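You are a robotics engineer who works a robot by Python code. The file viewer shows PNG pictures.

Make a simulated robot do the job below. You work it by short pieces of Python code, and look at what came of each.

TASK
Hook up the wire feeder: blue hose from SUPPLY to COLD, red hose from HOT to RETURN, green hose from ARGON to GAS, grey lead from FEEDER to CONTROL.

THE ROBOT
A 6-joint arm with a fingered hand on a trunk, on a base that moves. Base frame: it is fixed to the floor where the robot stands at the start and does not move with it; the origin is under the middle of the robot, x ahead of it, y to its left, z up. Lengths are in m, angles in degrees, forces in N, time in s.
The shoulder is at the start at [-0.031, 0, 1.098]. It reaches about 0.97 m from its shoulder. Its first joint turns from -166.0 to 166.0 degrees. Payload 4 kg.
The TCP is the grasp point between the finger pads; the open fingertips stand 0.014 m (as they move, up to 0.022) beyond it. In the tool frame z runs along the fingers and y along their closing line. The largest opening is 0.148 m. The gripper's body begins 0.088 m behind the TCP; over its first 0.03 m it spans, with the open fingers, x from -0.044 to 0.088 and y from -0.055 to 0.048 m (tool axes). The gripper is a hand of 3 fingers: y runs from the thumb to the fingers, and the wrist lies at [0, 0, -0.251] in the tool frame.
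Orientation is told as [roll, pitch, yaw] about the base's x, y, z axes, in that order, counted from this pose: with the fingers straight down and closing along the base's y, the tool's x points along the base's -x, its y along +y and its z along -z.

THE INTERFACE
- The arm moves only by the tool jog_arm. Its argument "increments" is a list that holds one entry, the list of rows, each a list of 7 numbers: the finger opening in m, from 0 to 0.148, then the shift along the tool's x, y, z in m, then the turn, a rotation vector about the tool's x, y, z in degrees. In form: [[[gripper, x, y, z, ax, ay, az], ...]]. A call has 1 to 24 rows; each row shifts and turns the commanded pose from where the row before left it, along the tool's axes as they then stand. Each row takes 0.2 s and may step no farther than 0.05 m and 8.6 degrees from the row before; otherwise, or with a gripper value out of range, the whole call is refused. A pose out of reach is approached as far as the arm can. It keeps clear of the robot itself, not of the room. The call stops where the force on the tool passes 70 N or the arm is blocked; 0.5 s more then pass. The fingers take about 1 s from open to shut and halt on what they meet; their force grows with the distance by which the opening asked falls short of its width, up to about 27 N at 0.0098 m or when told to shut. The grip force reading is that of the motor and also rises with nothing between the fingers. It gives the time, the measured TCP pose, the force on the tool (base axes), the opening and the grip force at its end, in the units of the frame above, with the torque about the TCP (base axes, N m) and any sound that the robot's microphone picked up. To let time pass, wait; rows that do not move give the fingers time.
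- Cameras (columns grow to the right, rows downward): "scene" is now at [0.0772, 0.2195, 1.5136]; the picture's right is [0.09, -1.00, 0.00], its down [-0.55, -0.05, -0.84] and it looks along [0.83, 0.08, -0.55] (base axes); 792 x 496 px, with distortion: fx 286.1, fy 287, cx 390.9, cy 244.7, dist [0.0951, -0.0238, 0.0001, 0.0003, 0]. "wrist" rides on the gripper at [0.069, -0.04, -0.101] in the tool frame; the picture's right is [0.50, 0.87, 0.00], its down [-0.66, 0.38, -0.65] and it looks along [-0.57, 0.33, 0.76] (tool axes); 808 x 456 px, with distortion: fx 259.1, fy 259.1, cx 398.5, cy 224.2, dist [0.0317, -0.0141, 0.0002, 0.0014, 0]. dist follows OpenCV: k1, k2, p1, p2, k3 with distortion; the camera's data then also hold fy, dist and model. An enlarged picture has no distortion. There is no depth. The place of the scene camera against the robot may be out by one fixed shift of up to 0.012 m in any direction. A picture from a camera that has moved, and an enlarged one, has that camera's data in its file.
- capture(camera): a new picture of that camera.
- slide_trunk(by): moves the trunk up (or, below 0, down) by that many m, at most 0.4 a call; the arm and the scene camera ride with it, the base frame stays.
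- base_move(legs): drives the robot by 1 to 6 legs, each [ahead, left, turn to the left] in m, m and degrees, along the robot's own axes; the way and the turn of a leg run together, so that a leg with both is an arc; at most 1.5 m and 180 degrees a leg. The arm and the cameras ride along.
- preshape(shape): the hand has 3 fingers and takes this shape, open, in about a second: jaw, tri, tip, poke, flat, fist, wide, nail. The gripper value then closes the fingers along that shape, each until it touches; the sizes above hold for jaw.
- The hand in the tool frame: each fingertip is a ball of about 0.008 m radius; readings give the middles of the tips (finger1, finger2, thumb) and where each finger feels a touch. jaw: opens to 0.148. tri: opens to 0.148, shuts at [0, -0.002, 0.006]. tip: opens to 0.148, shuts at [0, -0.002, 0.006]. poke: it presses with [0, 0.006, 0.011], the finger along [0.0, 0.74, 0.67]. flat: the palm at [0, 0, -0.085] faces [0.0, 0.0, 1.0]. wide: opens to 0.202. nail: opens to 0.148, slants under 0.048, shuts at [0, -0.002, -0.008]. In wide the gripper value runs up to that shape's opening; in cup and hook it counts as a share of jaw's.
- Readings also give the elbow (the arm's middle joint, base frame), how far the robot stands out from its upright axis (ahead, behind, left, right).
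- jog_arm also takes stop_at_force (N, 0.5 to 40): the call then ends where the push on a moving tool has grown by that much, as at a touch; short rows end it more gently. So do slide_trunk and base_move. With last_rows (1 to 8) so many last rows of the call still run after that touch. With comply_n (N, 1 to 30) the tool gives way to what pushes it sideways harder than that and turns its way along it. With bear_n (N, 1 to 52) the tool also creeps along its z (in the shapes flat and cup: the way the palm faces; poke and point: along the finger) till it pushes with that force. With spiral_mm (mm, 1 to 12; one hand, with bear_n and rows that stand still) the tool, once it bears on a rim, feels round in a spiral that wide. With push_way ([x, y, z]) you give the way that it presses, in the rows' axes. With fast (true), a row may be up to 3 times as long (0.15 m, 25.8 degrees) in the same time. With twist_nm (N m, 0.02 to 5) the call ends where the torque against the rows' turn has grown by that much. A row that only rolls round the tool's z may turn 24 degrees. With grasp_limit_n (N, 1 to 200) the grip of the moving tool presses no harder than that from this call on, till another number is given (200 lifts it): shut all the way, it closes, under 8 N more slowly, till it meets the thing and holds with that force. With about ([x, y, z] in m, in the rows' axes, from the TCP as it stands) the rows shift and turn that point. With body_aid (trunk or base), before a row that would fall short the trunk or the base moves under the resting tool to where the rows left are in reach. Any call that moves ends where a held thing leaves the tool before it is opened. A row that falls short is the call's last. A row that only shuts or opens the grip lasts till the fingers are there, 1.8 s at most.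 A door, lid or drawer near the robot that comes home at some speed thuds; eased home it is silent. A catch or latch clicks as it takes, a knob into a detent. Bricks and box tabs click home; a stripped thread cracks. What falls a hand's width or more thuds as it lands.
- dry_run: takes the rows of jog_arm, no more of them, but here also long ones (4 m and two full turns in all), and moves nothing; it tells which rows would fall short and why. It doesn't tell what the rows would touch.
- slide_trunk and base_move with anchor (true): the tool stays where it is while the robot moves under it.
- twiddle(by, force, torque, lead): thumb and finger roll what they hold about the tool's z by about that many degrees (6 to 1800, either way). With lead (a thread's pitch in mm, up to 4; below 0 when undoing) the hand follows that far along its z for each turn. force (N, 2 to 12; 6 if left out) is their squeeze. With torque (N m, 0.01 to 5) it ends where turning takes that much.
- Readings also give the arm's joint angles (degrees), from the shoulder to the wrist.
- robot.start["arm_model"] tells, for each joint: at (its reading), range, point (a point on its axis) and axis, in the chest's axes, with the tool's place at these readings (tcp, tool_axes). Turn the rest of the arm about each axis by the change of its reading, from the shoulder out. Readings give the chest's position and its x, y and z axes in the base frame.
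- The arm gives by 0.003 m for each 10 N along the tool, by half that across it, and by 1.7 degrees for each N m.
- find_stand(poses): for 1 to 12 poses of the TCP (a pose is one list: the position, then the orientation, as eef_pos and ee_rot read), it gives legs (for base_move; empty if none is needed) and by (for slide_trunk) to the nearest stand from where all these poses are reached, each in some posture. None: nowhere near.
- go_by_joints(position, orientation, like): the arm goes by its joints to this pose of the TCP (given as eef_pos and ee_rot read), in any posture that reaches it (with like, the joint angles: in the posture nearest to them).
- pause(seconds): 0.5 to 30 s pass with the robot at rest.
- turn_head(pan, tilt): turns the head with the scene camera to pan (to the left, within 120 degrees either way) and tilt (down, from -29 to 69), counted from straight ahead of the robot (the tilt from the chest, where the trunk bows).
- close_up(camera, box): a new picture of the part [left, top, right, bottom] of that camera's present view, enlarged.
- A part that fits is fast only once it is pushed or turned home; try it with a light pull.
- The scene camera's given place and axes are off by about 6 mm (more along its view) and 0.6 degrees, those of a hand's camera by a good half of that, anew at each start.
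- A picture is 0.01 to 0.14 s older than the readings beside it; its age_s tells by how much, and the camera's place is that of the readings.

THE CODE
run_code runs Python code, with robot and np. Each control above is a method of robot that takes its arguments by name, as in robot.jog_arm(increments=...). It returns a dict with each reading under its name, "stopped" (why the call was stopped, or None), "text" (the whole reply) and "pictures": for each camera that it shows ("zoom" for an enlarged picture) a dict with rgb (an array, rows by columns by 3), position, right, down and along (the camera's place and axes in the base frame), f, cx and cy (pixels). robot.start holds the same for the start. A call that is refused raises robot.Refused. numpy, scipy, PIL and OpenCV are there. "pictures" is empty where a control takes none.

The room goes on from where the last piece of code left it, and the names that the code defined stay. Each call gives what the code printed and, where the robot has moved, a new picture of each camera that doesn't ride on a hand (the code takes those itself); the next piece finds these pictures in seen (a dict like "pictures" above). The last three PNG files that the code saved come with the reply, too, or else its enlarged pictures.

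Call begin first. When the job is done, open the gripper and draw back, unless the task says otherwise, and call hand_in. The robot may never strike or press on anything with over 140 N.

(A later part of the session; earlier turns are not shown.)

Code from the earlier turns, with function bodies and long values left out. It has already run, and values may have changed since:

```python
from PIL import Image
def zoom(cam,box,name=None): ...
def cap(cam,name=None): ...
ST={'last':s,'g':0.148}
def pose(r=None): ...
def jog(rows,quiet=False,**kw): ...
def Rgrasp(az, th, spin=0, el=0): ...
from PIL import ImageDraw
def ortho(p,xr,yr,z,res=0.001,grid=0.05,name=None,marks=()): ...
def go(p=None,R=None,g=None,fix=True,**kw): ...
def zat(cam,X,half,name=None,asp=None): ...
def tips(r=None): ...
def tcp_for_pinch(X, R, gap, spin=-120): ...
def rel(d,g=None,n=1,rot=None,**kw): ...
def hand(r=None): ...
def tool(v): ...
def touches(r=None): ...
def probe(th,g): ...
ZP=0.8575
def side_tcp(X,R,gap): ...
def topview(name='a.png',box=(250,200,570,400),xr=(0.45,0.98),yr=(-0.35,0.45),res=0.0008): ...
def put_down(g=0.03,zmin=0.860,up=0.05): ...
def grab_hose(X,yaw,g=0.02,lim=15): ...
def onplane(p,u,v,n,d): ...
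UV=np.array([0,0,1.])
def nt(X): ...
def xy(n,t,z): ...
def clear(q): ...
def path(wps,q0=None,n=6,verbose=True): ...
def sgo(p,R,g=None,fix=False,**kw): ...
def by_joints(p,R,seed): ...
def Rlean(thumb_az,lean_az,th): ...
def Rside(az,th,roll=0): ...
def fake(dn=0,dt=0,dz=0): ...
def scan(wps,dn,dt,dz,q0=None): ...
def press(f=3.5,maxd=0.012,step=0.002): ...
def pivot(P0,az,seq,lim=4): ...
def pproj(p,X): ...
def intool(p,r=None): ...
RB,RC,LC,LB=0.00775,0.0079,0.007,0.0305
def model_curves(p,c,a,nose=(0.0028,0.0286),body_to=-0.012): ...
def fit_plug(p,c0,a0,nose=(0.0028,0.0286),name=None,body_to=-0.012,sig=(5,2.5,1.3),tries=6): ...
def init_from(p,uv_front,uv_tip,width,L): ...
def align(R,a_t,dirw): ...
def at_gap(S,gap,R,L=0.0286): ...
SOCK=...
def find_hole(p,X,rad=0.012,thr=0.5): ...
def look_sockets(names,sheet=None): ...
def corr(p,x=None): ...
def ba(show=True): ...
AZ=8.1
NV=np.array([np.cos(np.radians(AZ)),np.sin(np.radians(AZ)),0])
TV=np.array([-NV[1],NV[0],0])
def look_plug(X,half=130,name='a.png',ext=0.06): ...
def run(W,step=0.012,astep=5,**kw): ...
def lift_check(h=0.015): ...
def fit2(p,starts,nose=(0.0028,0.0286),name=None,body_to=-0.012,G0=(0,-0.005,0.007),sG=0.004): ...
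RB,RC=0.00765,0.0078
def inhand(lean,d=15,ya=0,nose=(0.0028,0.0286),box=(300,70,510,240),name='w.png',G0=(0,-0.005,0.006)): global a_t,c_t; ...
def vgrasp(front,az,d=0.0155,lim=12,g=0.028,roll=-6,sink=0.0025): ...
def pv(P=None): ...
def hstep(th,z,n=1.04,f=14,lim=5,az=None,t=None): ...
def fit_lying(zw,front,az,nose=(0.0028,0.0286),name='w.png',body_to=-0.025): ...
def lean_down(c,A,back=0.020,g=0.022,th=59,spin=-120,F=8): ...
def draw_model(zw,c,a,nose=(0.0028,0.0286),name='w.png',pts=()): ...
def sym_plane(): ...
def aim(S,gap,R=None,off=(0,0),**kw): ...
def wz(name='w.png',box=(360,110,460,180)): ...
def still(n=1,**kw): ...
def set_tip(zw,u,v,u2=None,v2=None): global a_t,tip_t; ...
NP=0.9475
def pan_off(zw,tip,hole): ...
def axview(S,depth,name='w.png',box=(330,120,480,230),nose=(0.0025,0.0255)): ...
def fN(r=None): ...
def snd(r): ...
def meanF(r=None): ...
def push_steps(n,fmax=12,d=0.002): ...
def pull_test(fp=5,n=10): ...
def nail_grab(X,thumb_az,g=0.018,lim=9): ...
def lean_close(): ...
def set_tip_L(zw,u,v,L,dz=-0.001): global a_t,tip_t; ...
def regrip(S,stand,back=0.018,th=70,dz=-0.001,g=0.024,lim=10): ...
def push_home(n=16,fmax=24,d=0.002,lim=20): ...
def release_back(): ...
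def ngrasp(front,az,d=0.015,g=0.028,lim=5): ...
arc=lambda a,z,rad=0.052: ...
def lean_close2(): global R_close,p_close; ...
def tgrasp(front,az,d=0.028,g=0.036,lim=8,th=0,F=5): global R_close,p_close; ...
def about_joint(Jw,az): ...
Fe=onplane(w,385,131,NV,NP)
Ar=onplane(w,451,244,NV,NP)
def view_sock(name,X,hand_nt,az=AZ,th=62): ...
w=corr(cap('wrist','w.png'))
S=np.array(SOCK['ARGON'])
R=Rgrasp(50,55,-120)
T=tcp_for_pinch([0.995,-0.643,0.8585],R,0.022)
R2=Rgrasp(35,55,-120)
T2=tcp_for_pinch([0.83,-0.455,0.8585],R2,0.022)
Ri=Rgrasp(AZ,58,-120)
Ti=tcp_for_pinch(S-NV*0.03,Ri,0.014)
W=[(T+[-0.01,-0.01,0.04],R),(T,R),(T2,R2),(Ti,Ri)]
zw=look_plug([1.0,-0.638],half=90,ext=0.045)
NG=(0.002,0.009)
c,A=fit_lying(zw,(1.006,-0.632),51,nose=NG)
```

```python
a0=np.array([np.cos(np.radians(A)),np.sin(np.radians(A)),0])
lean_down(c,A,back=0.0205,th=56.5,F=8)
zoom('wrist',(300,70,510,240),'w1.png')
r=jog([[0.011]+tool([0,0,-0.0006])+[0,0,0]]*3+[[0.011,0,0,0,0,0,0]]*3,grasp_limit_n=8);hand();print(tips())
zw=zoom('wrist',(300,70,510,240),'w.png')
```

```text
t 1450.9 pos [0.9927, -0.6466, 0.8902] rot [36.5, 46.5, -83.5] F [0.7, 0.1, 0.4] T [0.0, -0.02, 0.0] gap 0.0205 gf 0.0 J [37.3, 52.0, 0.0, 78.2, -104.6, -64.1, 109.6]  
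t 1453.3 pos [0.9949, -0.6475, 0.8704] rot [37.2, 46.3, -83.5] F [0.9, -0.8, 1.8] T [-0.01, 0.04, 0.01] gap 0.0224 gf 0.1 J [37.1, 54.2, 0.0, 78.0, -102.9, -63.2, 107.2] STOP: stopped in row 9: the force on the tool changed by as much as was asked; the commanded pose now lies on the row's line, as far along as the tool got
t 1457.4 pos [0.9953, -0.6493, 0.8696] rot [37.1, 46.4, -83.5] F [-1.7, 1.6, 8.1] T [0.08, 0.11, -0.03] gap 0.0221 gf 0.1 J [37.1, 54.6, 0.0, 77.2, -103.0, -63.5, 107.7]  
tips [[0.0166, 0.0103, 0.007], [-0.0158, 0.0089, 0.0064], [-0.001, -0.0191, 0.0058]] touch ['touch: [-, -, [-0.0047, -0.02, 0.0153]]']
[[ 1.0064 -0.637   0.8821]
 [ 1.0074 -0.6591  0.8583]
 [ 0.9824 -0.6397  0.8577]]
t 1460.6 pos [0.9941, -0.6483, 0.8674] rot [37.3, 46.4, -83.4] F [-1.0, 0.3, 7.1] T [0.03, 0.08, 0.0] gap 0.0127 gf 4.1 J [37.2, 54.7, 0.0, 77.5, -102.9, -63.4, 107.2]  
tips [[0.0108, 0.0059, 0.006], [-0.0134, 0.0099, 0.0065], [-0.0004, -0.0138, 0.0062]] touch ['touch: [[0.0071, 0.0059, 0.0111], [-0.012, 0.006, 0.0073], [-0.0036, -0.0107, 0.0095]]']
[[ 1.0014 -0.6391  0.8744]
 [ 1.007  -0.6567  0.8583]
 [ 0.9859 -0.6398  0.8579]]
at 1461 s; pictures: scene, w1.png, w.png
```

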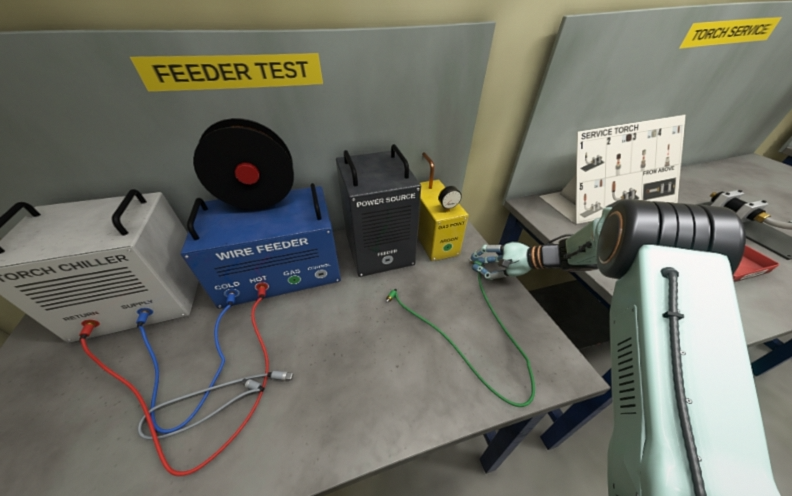

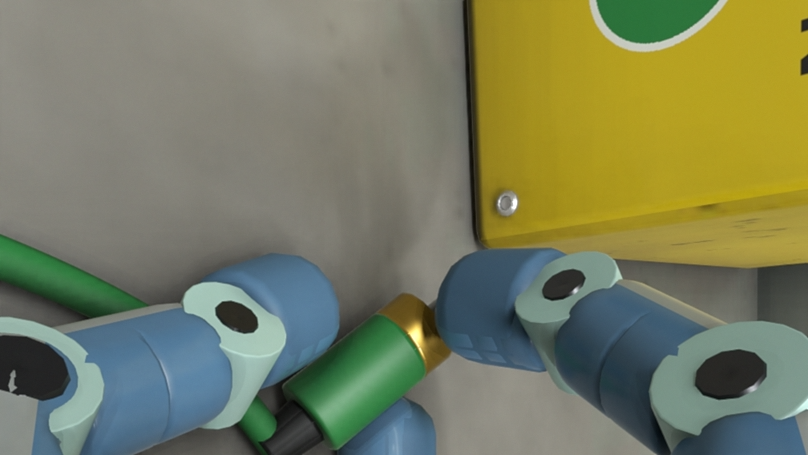

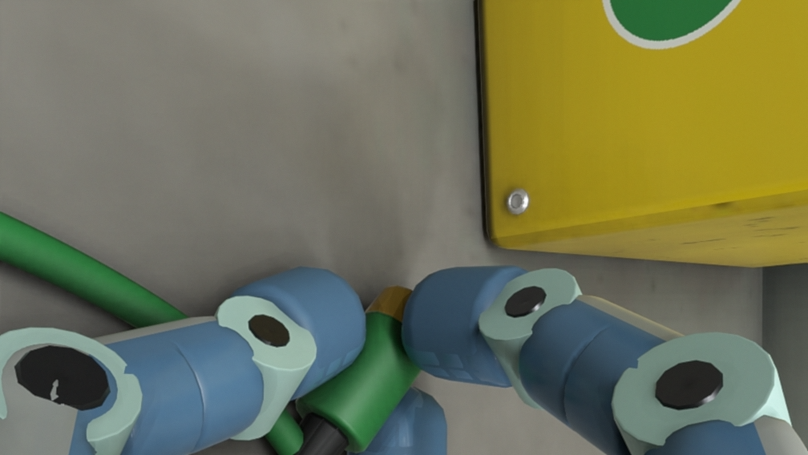

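```python
p_close,R_close=pose();m_close=(tips()[1]+tips()[2])/2;bk=(c-m_close)@a0;print('back',bk)
r=jog([[0.0,0,0,0,0,0,0]]*1,grasp_limit_n=5,quiet=True)
r=jog([[0.0]+tool([0,0,0.003])+[0,0,0]]*4);hand()
zoom('wrist',(300,70,510,240),'w1.png')
if not r['stopped']:
    Ri=Rgrasp(AZ+5,57,-120);Ti=tcp_for_pinch(S-NV*0.06,Ri,0.014)
    p,R=pose();Ti[2]=p[2]+0.002
    run([(p-NV*0.012,R),(Ti,Ri)],step=0.012,astep=6);hand()
zw=corr(zoom('wrist',(300,70,510,240),'w.png'))
```

```text
back 0.01925748243092278
t 1462.0 pos [0.9946, -0.6489, 0.8782] rot [37.3, 46.2, -83.5] F [-0.4, 0.4, -0.1] T [0.02, 0.0, -0.02] gap 0.0126 gf 3.8 J [37.3, 53.4, 0.0, 78.1, -103.3, -63.5, 107.9]  
tips [[0.0112, 0.0057, 0.0058], [-0.014, 0.0091, 0.0068], [-0.0003, -0.015, 0.0063]] touch ['touch: [[0.0071, 0.0058, 0.0115], [-0.0097, 0.0053, 0.006], [-0.0021, -0.0094, 0.0057]]']
t 1465.0 pos [0.9786, -0.5744, 0.8797] rot [37.8, 46.4, -120.0] F [0.2, -0.5, -0.5] T [0.03, -0.02, -0.01] gap 0.0124 gf 3.5 J [22.1, 37.9, 0.0, 114.5, -39.2, -42.4, 77.4]  
tips [[0.0112, 0.0057, 0.0058], [-0.014, 0.0091, 0.0068], [-0.0003, -0.015, 0.0063]] touch ['touch: [[0.0075, 0.0052, 0.0119], [-0.0098, 0.0051, 0.0058], [-0.002, -0.009, 0.0051]]']
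at 1465 s; pictures: scene, w1.png, w.png
```

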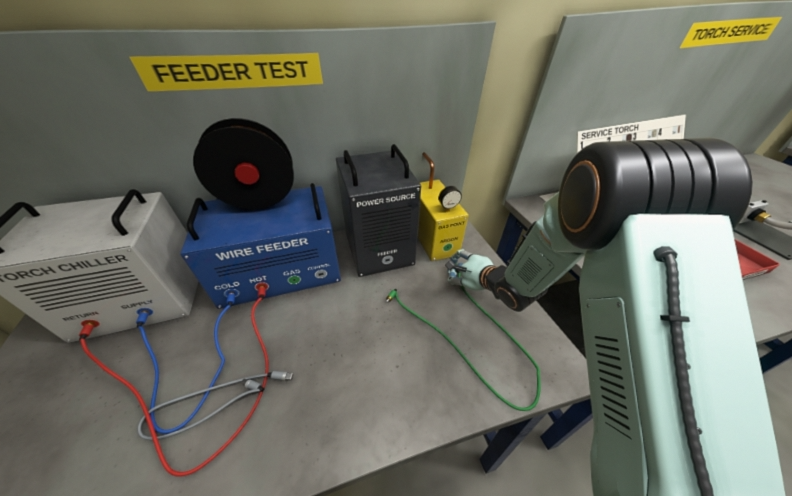

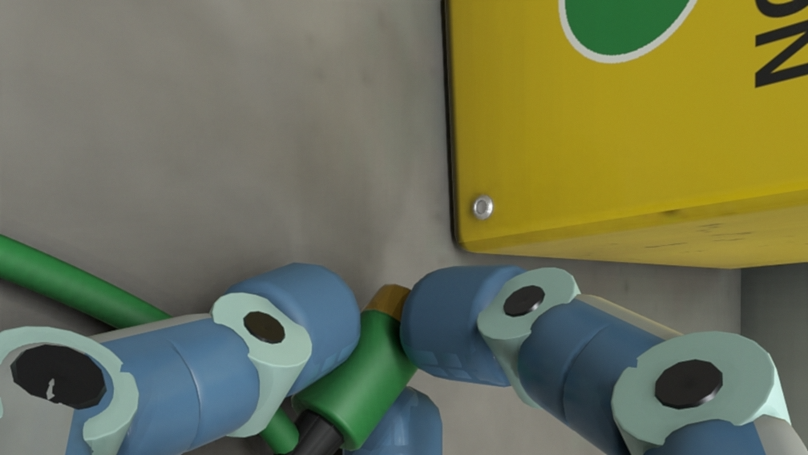

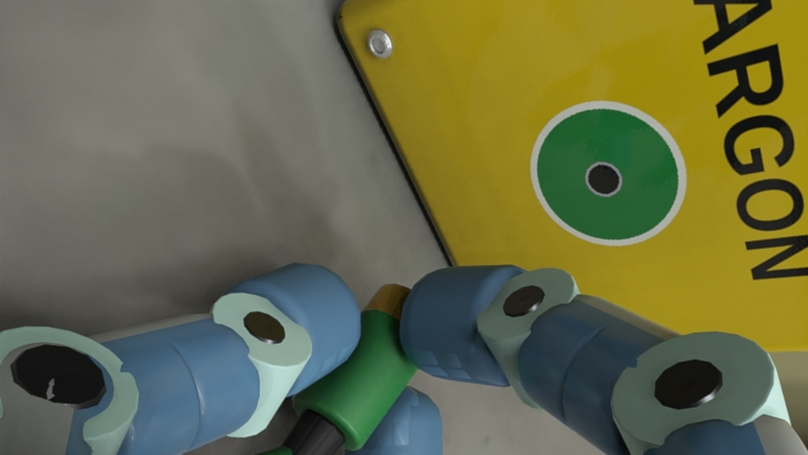

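```python
Sobs=onplane(zw,604,179,NV,NP);print(nt(Sobs)-nt(S))
z2=corr(zoom('wrist',(345,165,465,255),'w.png'))
zs=zat('scene',pose()[0]+NV*0.015,22,'s.png')
```

```text
[-0.      0.0011  0.0008]
at 1465 s; pictures: w.png, s.png
```

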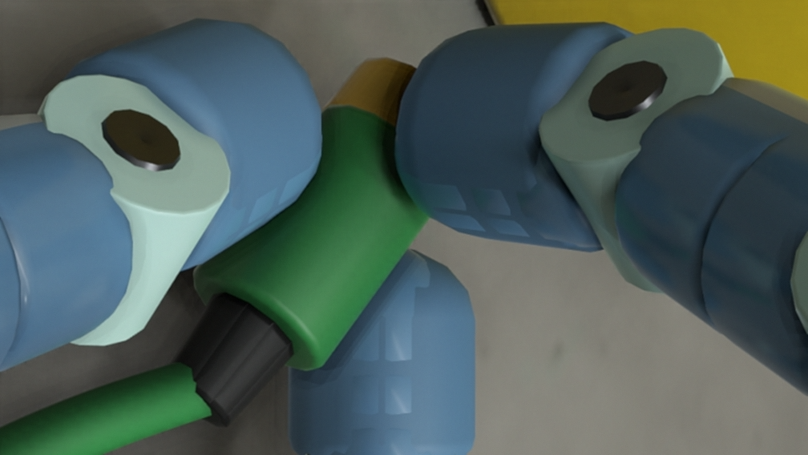

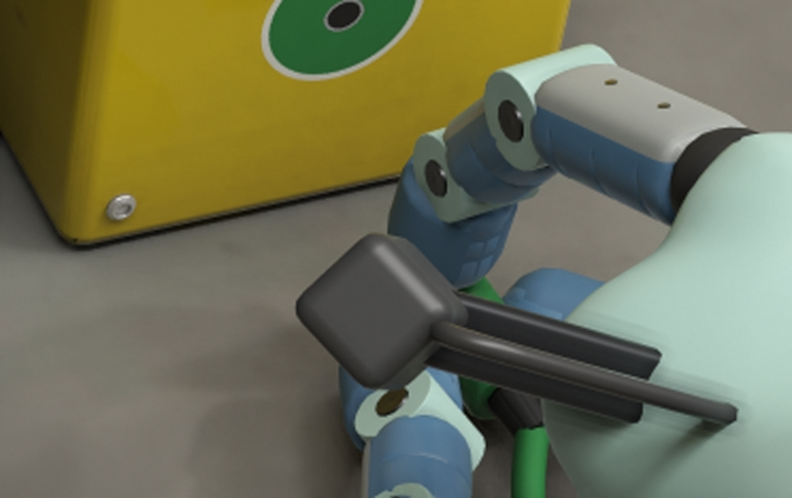

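```python
from scipy.optimize import least_squares
LB=0.0305
def plug_curves(p,c,a):
    v=p['position']-c;w=v-(v@a)*a;dist=np.linalg.norm(w);w=w/dist;s_=np.cross(a,w);C={}
    def side(rad,s0,s1,sg):
        k=rad/dist;return c+np.linspace(s0,s1,60)[:,None]*a+rad*(sg*np.sqrt(1-k*k)*s_+k*w)
    def rim(rad,s0,a0=-180,a1=180):
        t=np.radians(np.linspace(a0,a1,240))[:,None];return c+s0*a+rad*(np.cos(t)*w+np.sin(t)*s_)
    C['body']=np.vstack([side(RB,-LB-0.005,0,1),side(RB,-LB-0.005,0,-1)])
    C['collar']=np.vstack([side(RC,-0.012,0.004,1),side(RC,-0.012,0.004,-1)])
    C['front']=rim(RC,0,-100,100);C['ring']=rim(RC,-LC,-100,100);C['rear']=rim(RB,-LB+0.0007)
    return C
def polyd(U,q):
    A_,B_=U[:-1],U[1:];d=B_-A_;L2=(d*d).sum(1);ok=L2<900
    t=np.clip(((q-A_)*d).sum(1)/(L2+1e-9),0,1);return np.min(np.linalg.norm(A_+t[:,None]*d-q,axis=1)[ok])
def fit_pts(z,pts,c0,a0,name='w.png',nose=(0.0022,0.0095),lat_sig=0.0007):
    m,nrm,T=sym_plane();a0=np.array(a0)/np.linalg.norm(a0);e1=np.cross(a0,UV);e1/=np.linalg.norm(e1);e2=np.cross(e1,a0)
    def un(x):
        a=a0+x[3]*0.03*e1+x[4]*0.03*e2;return c0+x[:3]*1e-3,a/np.linalg.norm(a)
    def res(x):
        c,a=un(x);C={k:pproj(z,v) for k,v in plug_curves(z,c,a).items()}
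        r=[polyd(C[k],np.array(q,float))/2 for k,Q in pts.items() for q in Q]
        d=[np.linalg.norm(np.cross(T[i]-c,a)) for i in(1,2)];r.append((d[0]-d[1])/2/lat_sig);return np.array(r)
    o=least_squares(res,np.zeros(5),diff_step=None,x_scale=1.0);c,a=un(o.x)
    im=Image.fromarray(z['rgb']);dr=ImageDraw.Draw(im)
    for cv in list(plug_curves(z,c,a).values())+model_curves(z,c,a,nose)[-3:]:
        for u in pproj(z,cv)[::(4 if len(cv)>50 else 1)]: dr.ellipse([u[0]-1,u[1]-1,u[0]+1,u[1]+1],fill=(255,0,255))
    im.save(name);q=c+a*((m-c)@a)
    print('rms px %.1f'%(2*np.sqrt(np.mean(o.fun**2))),'axis',nt(a),'back %.4f'%((c-m)@a),'axis-lowmid',nt(q)-nt(m),'top dist',np.linalg.norm(np.cross(T[0]-c,a)),'top ahead of collar',(T[0]-c)@a)
    return c,a
m,nrm,T=sym_plane()
pts={'body':[(430,222),(378,293),(328,360)],'collar':[(328,105),(360,66)],'front':[(372,60),(388,58),(412,66)],'ring':[(332,106),(352,106),(375,114),(394,126)],'rear':[(194,278),(198,298),(302,368),(316,368)]}
cc,aa=fit_pts(z2,pts,m+0.019*NV,NV)
```

```text
rms px 1.8 axis [0.987  0.1051 0.1214] back 0.0169 axis-lowmid [-0.0004  0.0001  0.0029] top dist 0.013127256339016633 top ahead of collar -0.004465286535376954
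at 1465 s; pictures: w.png
```

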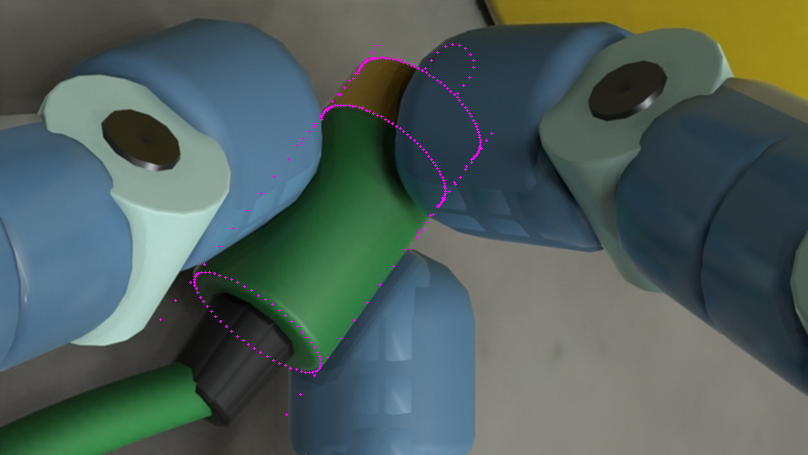

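```python
r=still(6,grasp_limit_n=12);hand()
z2=corr(zoom('wrist',(345,165,465,255),'w.png'))
```

```text
t 1466.6 pos [0.979, -0.5744, 0.8801] rot [37.9, 46.4, -119.9] F [0.3, 1.1, -0.5] T [0.01, -0.02, -0.01] gap 0.0111 gf 8.9 J [22.2, 37.9, 0.0, 114.4, -39.4, -42.4, 77.5]  
tips [[0.0102, 0.0057, 0.0061], [-0.013, 0.009, 0.0066], [-0.0008, -0.0142, 0.0064]] touch ['touch: [[0.0071, 0.0045, 0.0131], [-0.0101, 0.0053, 0.0065], [-0.0023, -0.0089, 0.0063]]']
at 1467 s; pictures: scene, w.png
```

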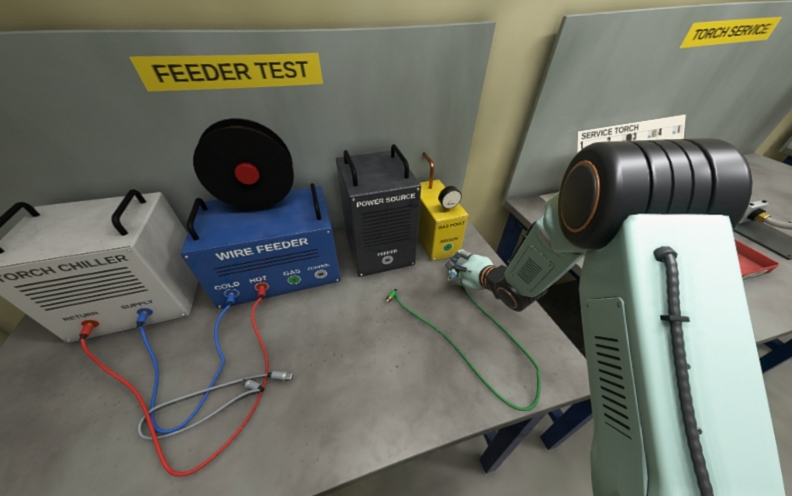

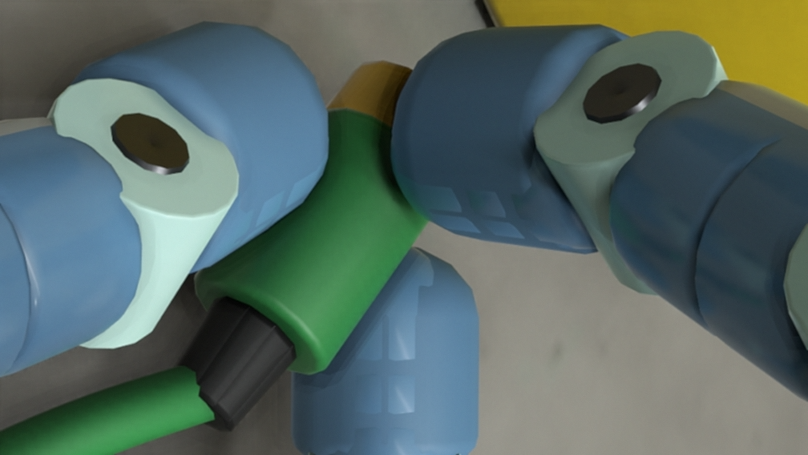

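```python
m,nrm,T=sym_plane()
pts={'body':[(428,224),(379,295),(329,364)],'collar':[(330,107),(360,69)],'front':[(372,62),(388,61),(408,68)],'ring':[(334,110),(354,110),(375,118),(390,127)],'rear':[(195,281),(199,301),(303,372),(317,372)]}
cc,aa=fit_pts(z2,pts,cc,aa)
p,R=pose();tip_t=R.T@(cc+0.0095*aa-p);a_t=R.T@aa
S=Sobs.copy()
dirw=NV*np.cos(np.radians(5))+UV*np.sin(np.radians(5))
Ri=align(R,a_t,dirw);Ti=S-NV*0.012-Ri@tip_t
print(path([(Ti,Ri)]))
go(Ti,Ri,step=0.012,astep=3);still();hand()
zw=wz('w1.png',box=(350,120,480,230))
zs=zat('scene',S-NV*0.02,22,'s.png')
```

```text
rms px 1.4 axis [0.9863 0.1133 0.1199] back 0.0163 axis-lowmid [-0.0002  0.      0.002 ] top dist 0.01282682153073553 top ahead of collar -0.004411411136486327
[ 0.999 -0.569  0.905] [ 18.  34. 113. -31. -34.  79.] err 0.000 min|J6| 34 clear 0.050 
True
t 1468.3 pos [0.9998, -0.5703, 0.9051] rot [35.5, 45.8, -128.2] F [0.4, 0.0, -0.2] T [0.03, 0.01, -0.03] gap 0.0111 gf 8.7 J [18.4, 34.4, 0.0, 112.6, -30.4, -33.9, 78.2]  
t 1468.6 pos [0.9998, -0.5703, 0.9051] rot [35.5, 45.8, -128.3] F [-0.2, -0.4, 0.3] T [0.02, 0.02, -0.02] gap 0.0124 gf 8.2 J [18.4, 34.4, 0.0, 112.7, -30.3, -33.9, 78.2]  
tips [[0.0098, 0.0053, 0.0052], [-0.013, 0.009, 0.0066], [-0.0008, -0.0142, 0.0064]] touch ['touch: [[0.0074, 0.0055, 0.012], [-0.0096, 0.0051, 0.0052], [-0.0018, -0.0089, 0.0047]]']
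[413. 231.] [353. 312.] [445. 166.] tip-S [-0.0113 -0.0014 -0.0002]
at 1469 s; pictures: scene, w.png, w1.png, s.png
```

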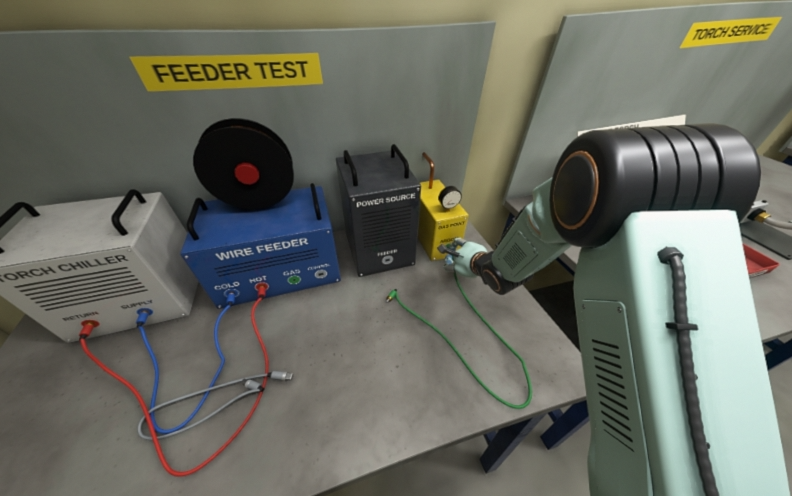

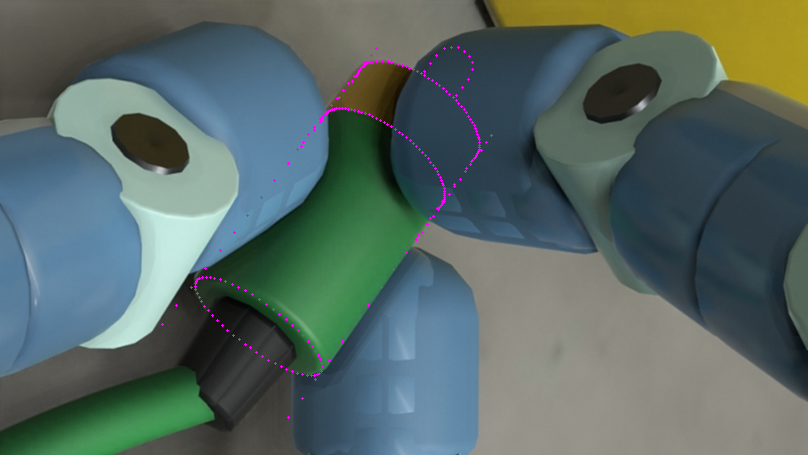

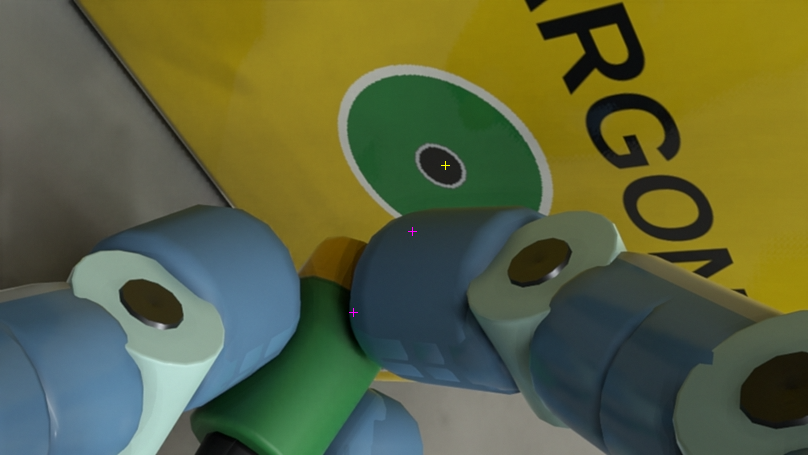

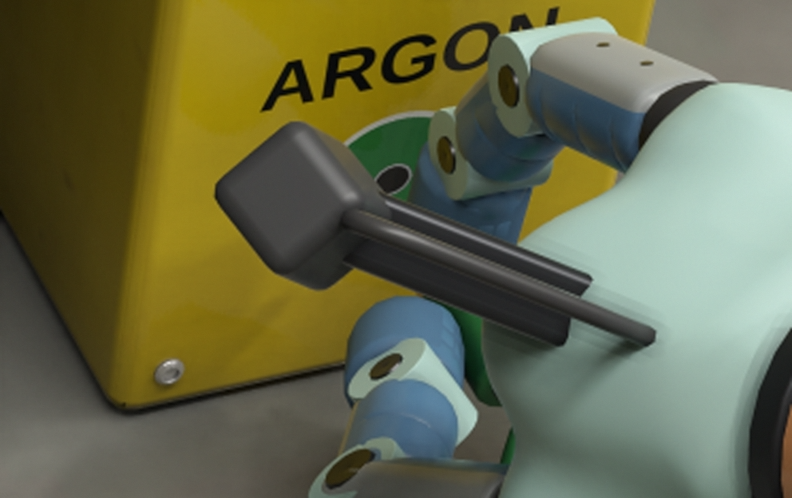

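```python
def camR(z): return np.stack([z['right'],z['down'],z['along']],1)
tip_c=camR(z2).T@(cc+0.0095*aa-z2['position']);a_c=camR(z2).T@aa
def tip_now(z): return z['position']+camR(z)@tip_c
H=onplane(zw,441,166,NV,NP);d=H-tip_now(zw);print(nt(d),nt(H)-nt(S));S=H
r=jog([[0.0]+tool((d-NV*0.0035)/3)+[0,0,0]]*3,stop_at_force=3);still(2)
def ring_view(name='w.png',box=(350,130,470,220),nose=(0.0022,0.0095)):
    z=corr(zoom('wrist',box));tp=tip_now(z);a=camR(z)@a_c
    im=Image.fromarray(z['rgb']);dr=ImageDraw.Draw(im)
    for cv in model_curves(z,tp-a*nose[1],a,nose):
        for u in pproj(z,cv): dr.ellipse([u[0]-1,u[1]-1,u[0]+1,u[1]+1],fill=(255,0,255))
    for rad in(0.003,0.0155):
        for t_ in np.linspace(0,2*np.pi,30):
            u=pproj(z,np.array([S+rad*(np.cos(t_)*TV+np.sin(t_)*UV)]))[0];dr.ellipse([u[0]-1,u[1]-1,u[0]+1,u[1]+1],fill=(255,0,0))
    im.save(name);print('tip-S',nt(tp)-nt(S));return z
z=ring_view()
```

```text
[ 0.0112  0.0014 -0.0002] [ 0.      0.0001 -0.0007]
t 1469.5 pos [1.0065, -0.5683, 0.9043] rot [35.7, 45.7, -128.2] F [-0.5, -0.8, -1.0] T [-0.01, -0.02, -0.03] gap 0.0124 gf 8.1 J [17.9, 34.9, 0.0, 111.5, -30.2, -33.2, 78.4]  
t 1470.0 pos [1.0064, -0.5685, 0.9042] rot [35.5, 45.6, -128.2] F [0.2, -0.9, -0.4] T [-0.01, -0.02, -0.03] gap 0.0124 gf 8.6 J [17.9, 34.9, 0.0, 111.5, -30.2, -33.2, 78.4]  
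tip-S [-0.0054 -0.0005 -0.0003]
at 1470 s; pictures: scene, w.png
```

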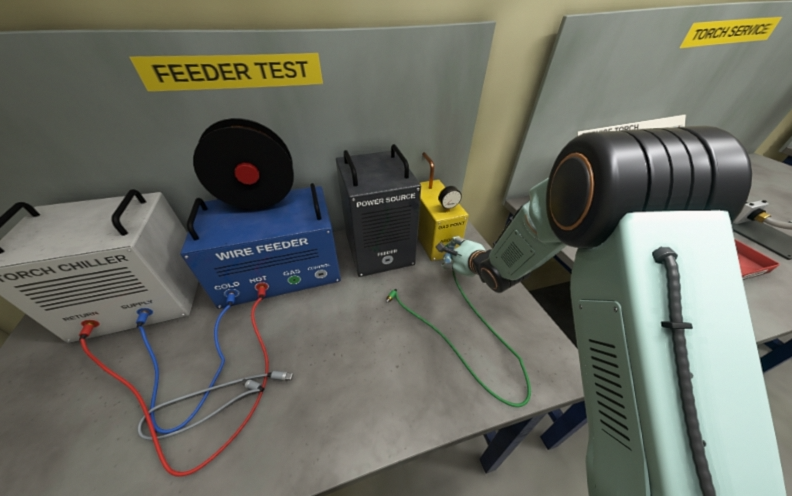

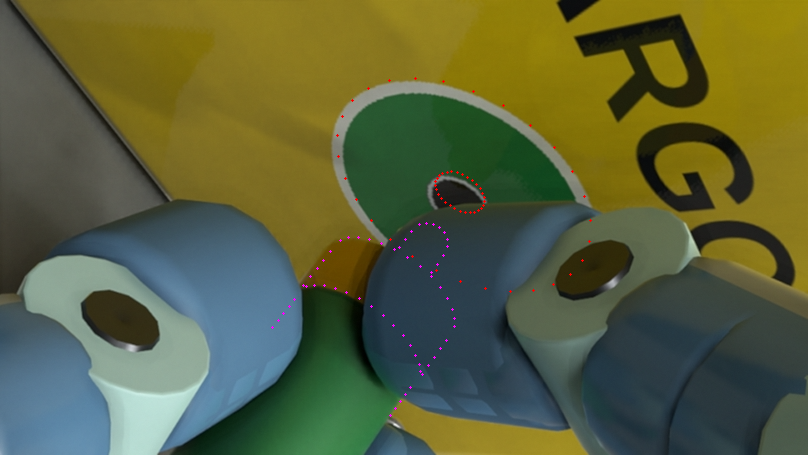

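```python
H=onplane(z,456,198,NV,NP);d=H-tip_now(z);print(nt(d));S=H
dl=d-NV*(d@NV)
r=jog([[0.0]+tool(dl+NV*0.002)+[0,0,0]],quiet=True)
p_touch=pose()[0]+NV*(d@NV-0.002)
r=jog([[0.0]+tool(NV*0.001)+[0,0,0]]*12,stop_at_force=3.5);snd(r);r=still(2);hand()
print('depth',nt(pose()[0]-p_touch),meanF())
z=ring_view()
```

```text
[ 0.0054 -0.0002 -0.0006]
t 1472.4 pos [1.012, -0.5676, 0.9047] rot [35.8, 45.8, -128.2] F [-0.1, 0.8, 1.3] T [0.0, -0.02, 0.02] gap 0.0125 gf 10.6 J [17.8, 35.4, 0.0, 110.2, -30.5, -32.6, 79.0] STOP: stopped in row 7: the force on the tool changed by as much as was asked; the commanded pose now lies on the row's line, as far along as the tool got
  >> ["stopped in row 7: the force on the tool changed by as much as was asked; the commanded pose now lies on the row's line, as far along as the tool got"]
t 1472.9 pos [1.0118, -0.5677, 0.9044] rot [35.6, 45.7, -128.3] F [0.0, 0.5, 1.8] T [0.0, -0.02, 0.0] gap 0.0115 gf 8.3 J [17.8, 35.4, 0.0, 110.3, -30.5, -32.6, 79.0]  
tips [[0.0098, 0.0053, 0.0052], [-0.0134, 0.0097, 0.0054], [-0.0008, -0.0142, 0.0064]] touch ['touch: [[0.0073, 0.0042, 0.0111], [-0.0102, 0.0035, 0.0063], [-0.0021, -0.0085, 0.0047]]']
depth [-0.001  -0.0016 -0.0005] [-0.2  0.4  1.1]
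tip-S [0.0001 0.0006 0.0007]
at 1473 s; pictures: scene, w.png
```

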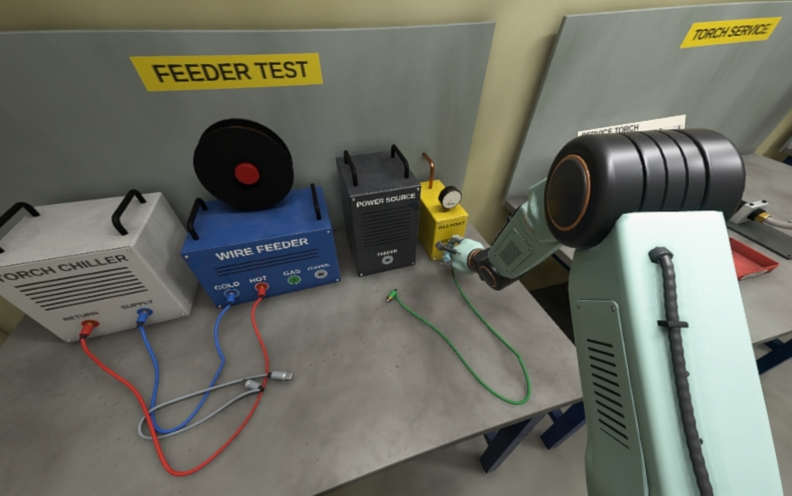

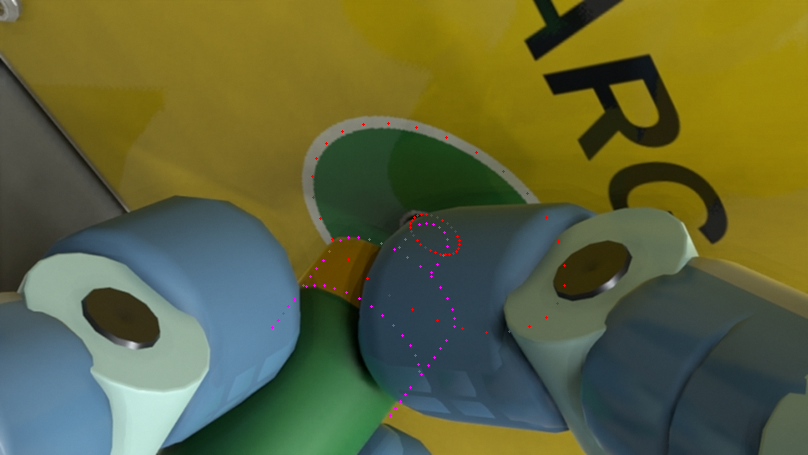

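```python
for k in range(4):
    r=jog([[0.0]+tool(NV*0.001)+[0,0,0]]+[[0.0,0,0,0,0,0,0]]*3,quiet=True)
    print('depth',nt(pose()[0]-p_touch),'F',meanF(),'T',np.round(nt(np.array(r['wrist_torque'])),2),r['stopped'])
    if meanF()[0]<-4: break
hand();z=ring_view()
```

```text
depth [-0.0007 -0.0016 -0.0002] F [-1.4  0.8  0.3] T [ 0.03 -0.01  0.03] None
depth [-0.     -0.0019  0.0001] F [-3.2  1.3  0.2] T [ 0.01 -0.01  0.02] None
depth [ 0.0003 -0.002  -0.0001] F [-3.5  1.6  1.6] T [ 0.03 -0.01  0.02] None
depth [ 0.001  -0.0008  0.001 ] F [-3.9  1.8  0.7] T [ 0.03 -0.03  0.07] None
tips [[0.0095, 0.0051, 0.005], [-0.0133, 0.009, 0.0057], [-0.0008, -0.0142, 0.0064]] touch ['touch: [[0.0061, 0.0053, 0.0107], [-0.0104, 0.0038, 0.0053], [-0.0021, -0.0084, 0.0061]]']
tip-S [0.0039 0.     0.0013]
at 1477 s; pictures: scene, w.png
```

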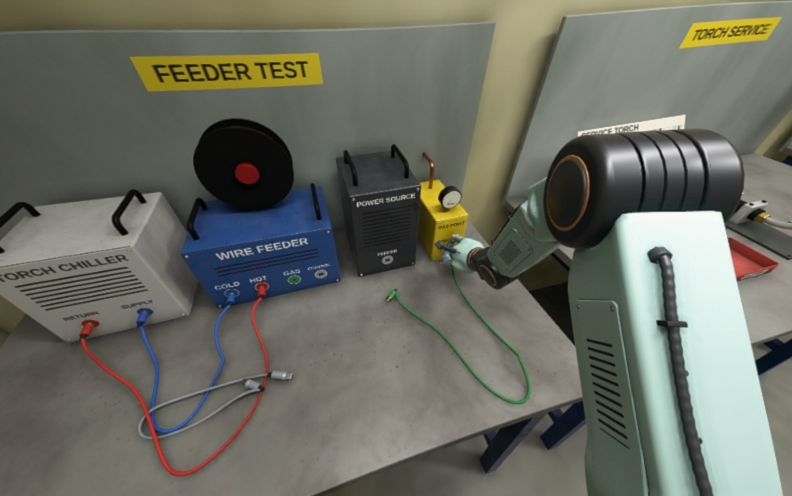

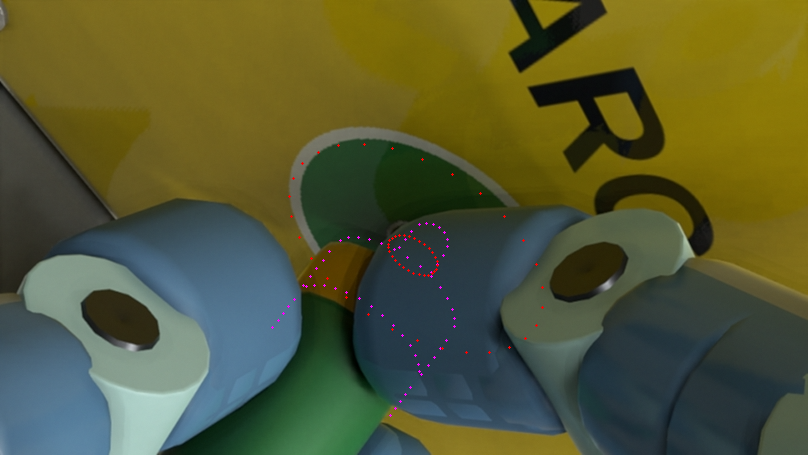

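```python
def follow(n,fmax=7,d=0.001,k=0.0005):
    F=meanF()
    for i in range(n):
        lat=TV*np.clip(F[1]*k,-0.0009,0.0009)+UV*np.clip(F[2]*k,-0.0009,0.0009)
        r=jog([[ST['g']]+tool(NV*(d if F[0]>-fmax*0.8 else 0)+lat)+[0,0,0]]+[[ST['g'],0,0,0,0,0,0]]*3,quiet=True)
        o=[l for l in r['text'].split('\n') if 'heard' in l.lower()];F=meanF()
        print('depth',nt(pose()[0]-p_touch),'F',F,'T',np.round(nt(np.array(r['wrist_torque'])),2),'gap',r['finger_gap'],r['stopped'] or '',o or '')
        if F[0]<-fmax or r['stopped'] or o: break
    return r
r=follow(6,fmax=7,d=0.0007);hand();z=ring_view()
```

```text
depth [ 0.002  -0.0017  0.0008] F [-5.2  1.1  0.9] T [ 0.02 -0.    0.  ] gap 0.0126  
depth [ 0.0023 -0.0014  0.0007] F [-6.   0.4  2.3] T [-0.02  0.02  0.02] gap 0.0126  
depth [ 0.0024 -0.0013  0.0013] F [-6.   0.2  1.4] T [-0.   -0.02 -0.03] gap 0.0123  
depth [ 0.0031 -0.0015  0.0014] F [-5.5 -0.2 -0.3] T [-0.02  0.05  0.  ] gap 0.0128  
depth [ 0.0033 -0.0016  0.0014] F [-6.3  0.1  0.5] T [-0.    0.05 -0.04] gap 0.0128  
depth [ 0.0029 -0.0012  0.0018] F [-6.8 -1.3 -0.7] T [-0.03  0.08 -0.07] gap 0.0128  
tips [[0.0073, 0.0059, 0.0054], [-0.0135, 0.0085, 0.0058], [0.0002, -0.0143, 0.0053]] touch ['touch: [[0.0048, 0.0031, 0.0103], [-0.0107, 0.0048, 0.0068], [-0.0031, -0.0093, 0.0046]]']
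tip-S [0.0066 0.001  0.0028]
at 1483 s; pictures: scene, w.png
```

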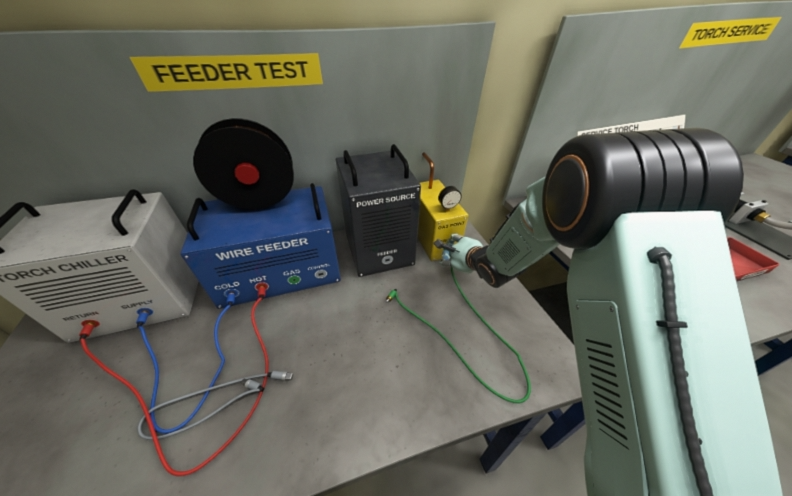

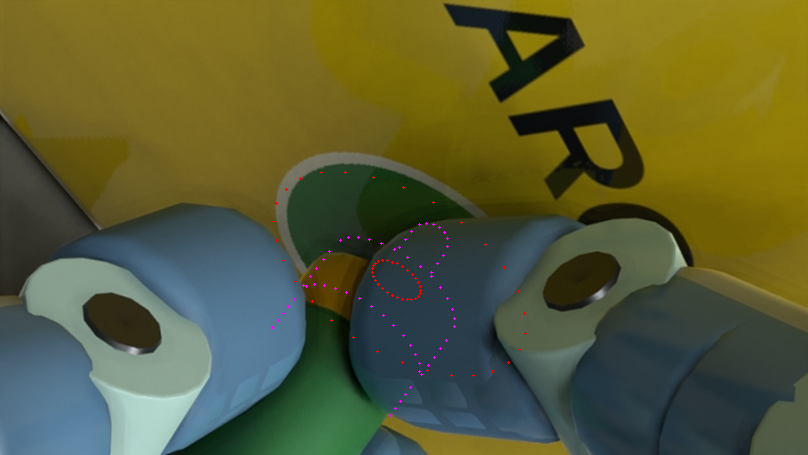

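```python
still(2,grasp_limit_n=20,quiet=True)
r=follow(8,fmax=15,d=0.0012,k=0.0003);hand();z=ring_view()
```

```text
depth [0.0071 0.0001 0.0012] F [ 0.9 -0.6 -0.1] T [-0.02  0.01  0.02] gap 0.0 stopped in row 3: the held thing left the tool; the commanded pose is now the measured one 
tips [[0.0066, 0.0032, 0.0067], [-0.0071, 0.0049, 0.0068], [0.0, -0.0083, 0.0075]] touch []
tip-S [0.0101 0.002  0.0025]
at 1485 s; pictures: scene, w.png
```

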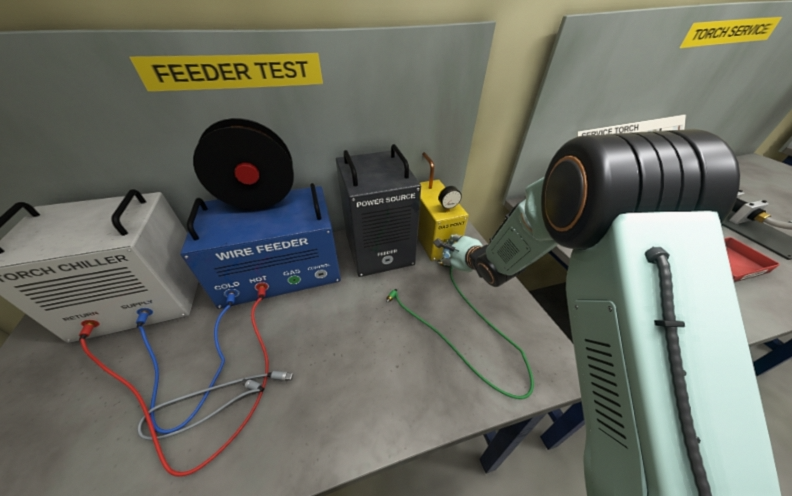

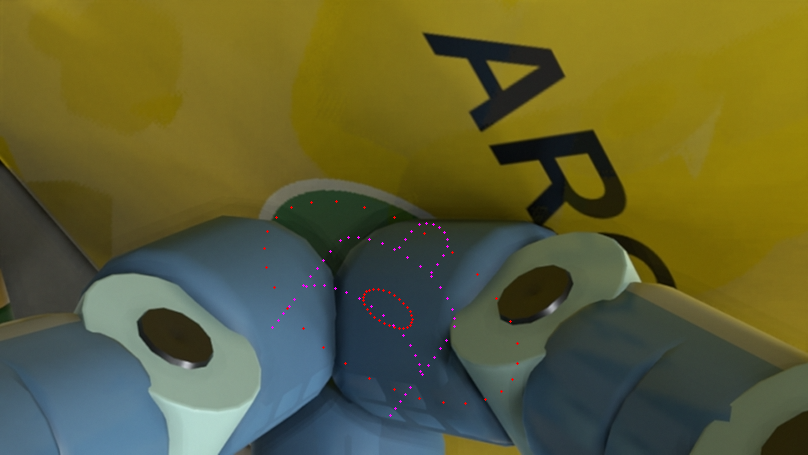

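```python
rel(-NV*0.03+UV*0.01,0.0,n=3,quiet=True,grasp_limit_n=10)
sgo(xy(0.83,-0.71,0.925),Rgrasp(15,56,-120),0.08);still(2,quiet=True)
w=corr(cap('wrist','w.png'))
ortho(w,(0.90,1.07),(-0.70,-0.48),ZP,0.0003,0.02,'a.png');
zz=zat('wrist',S,30,'w1.png')
```

```text
t 1487.4 pos [0.9202, -0.5853, 0.9233] rot [36.6, 45.9, -119.2] F [0.2, -0.8, 0.7] T [-0.04, 0.02, -0.01] gap 0.0792 gf 0.0 J [26.7, 28.0, 0.0, 125.1, -46.8, -44.0, 80.0]
at 1488 s; pictures: scene, w.png, a.png, w1.png
```

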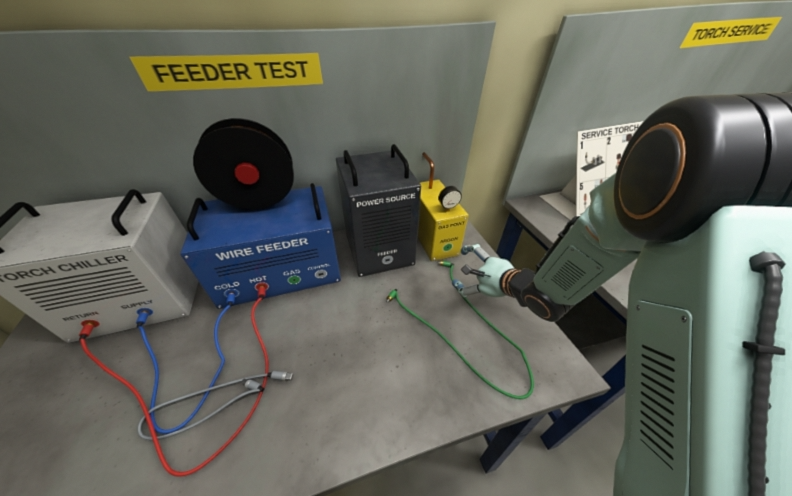

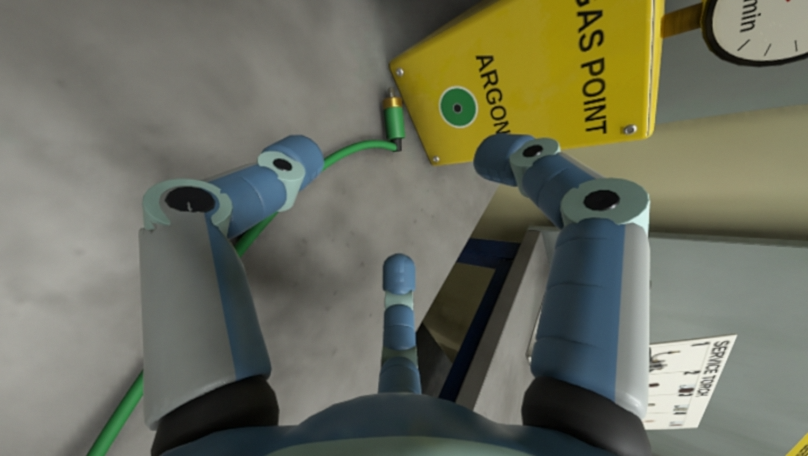

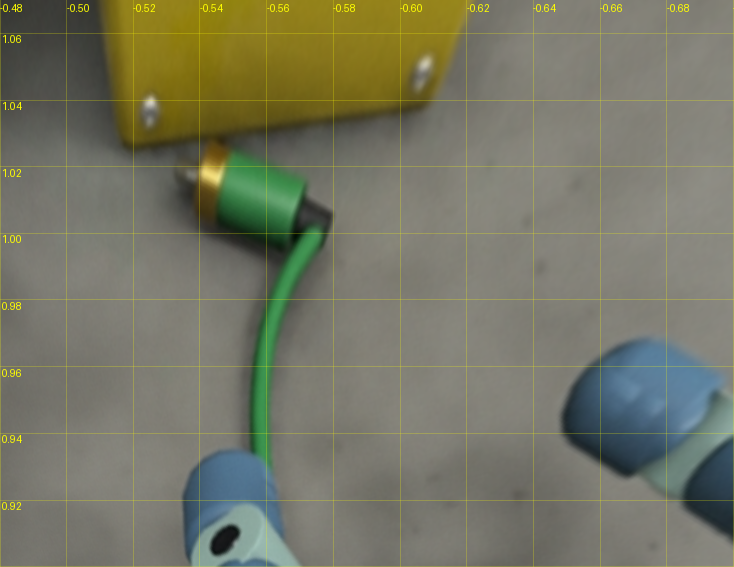

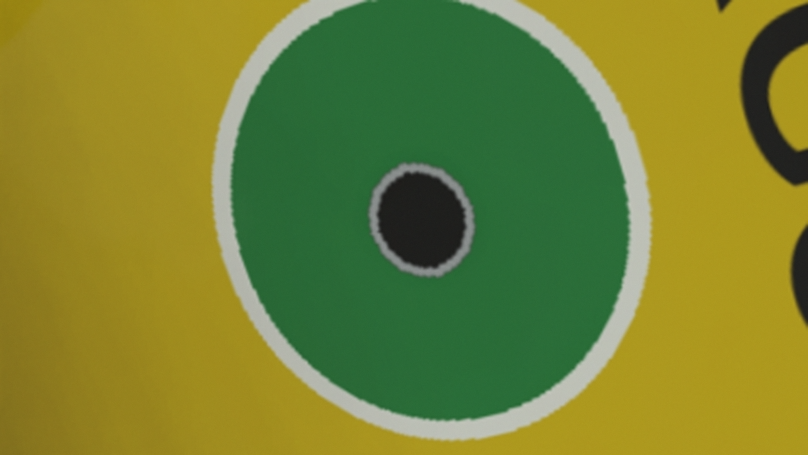

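```python
ps=cap('scene','s.png');pw=cap('wrist','w.png')
pz=topview('a.png',box=(200,130,600,400),xr=(0.55,1.1),yr=(-0.8,-0.05),res=0.0008)
```

```text
at 1488 s; pictures: s.png, w.png, a.png
```

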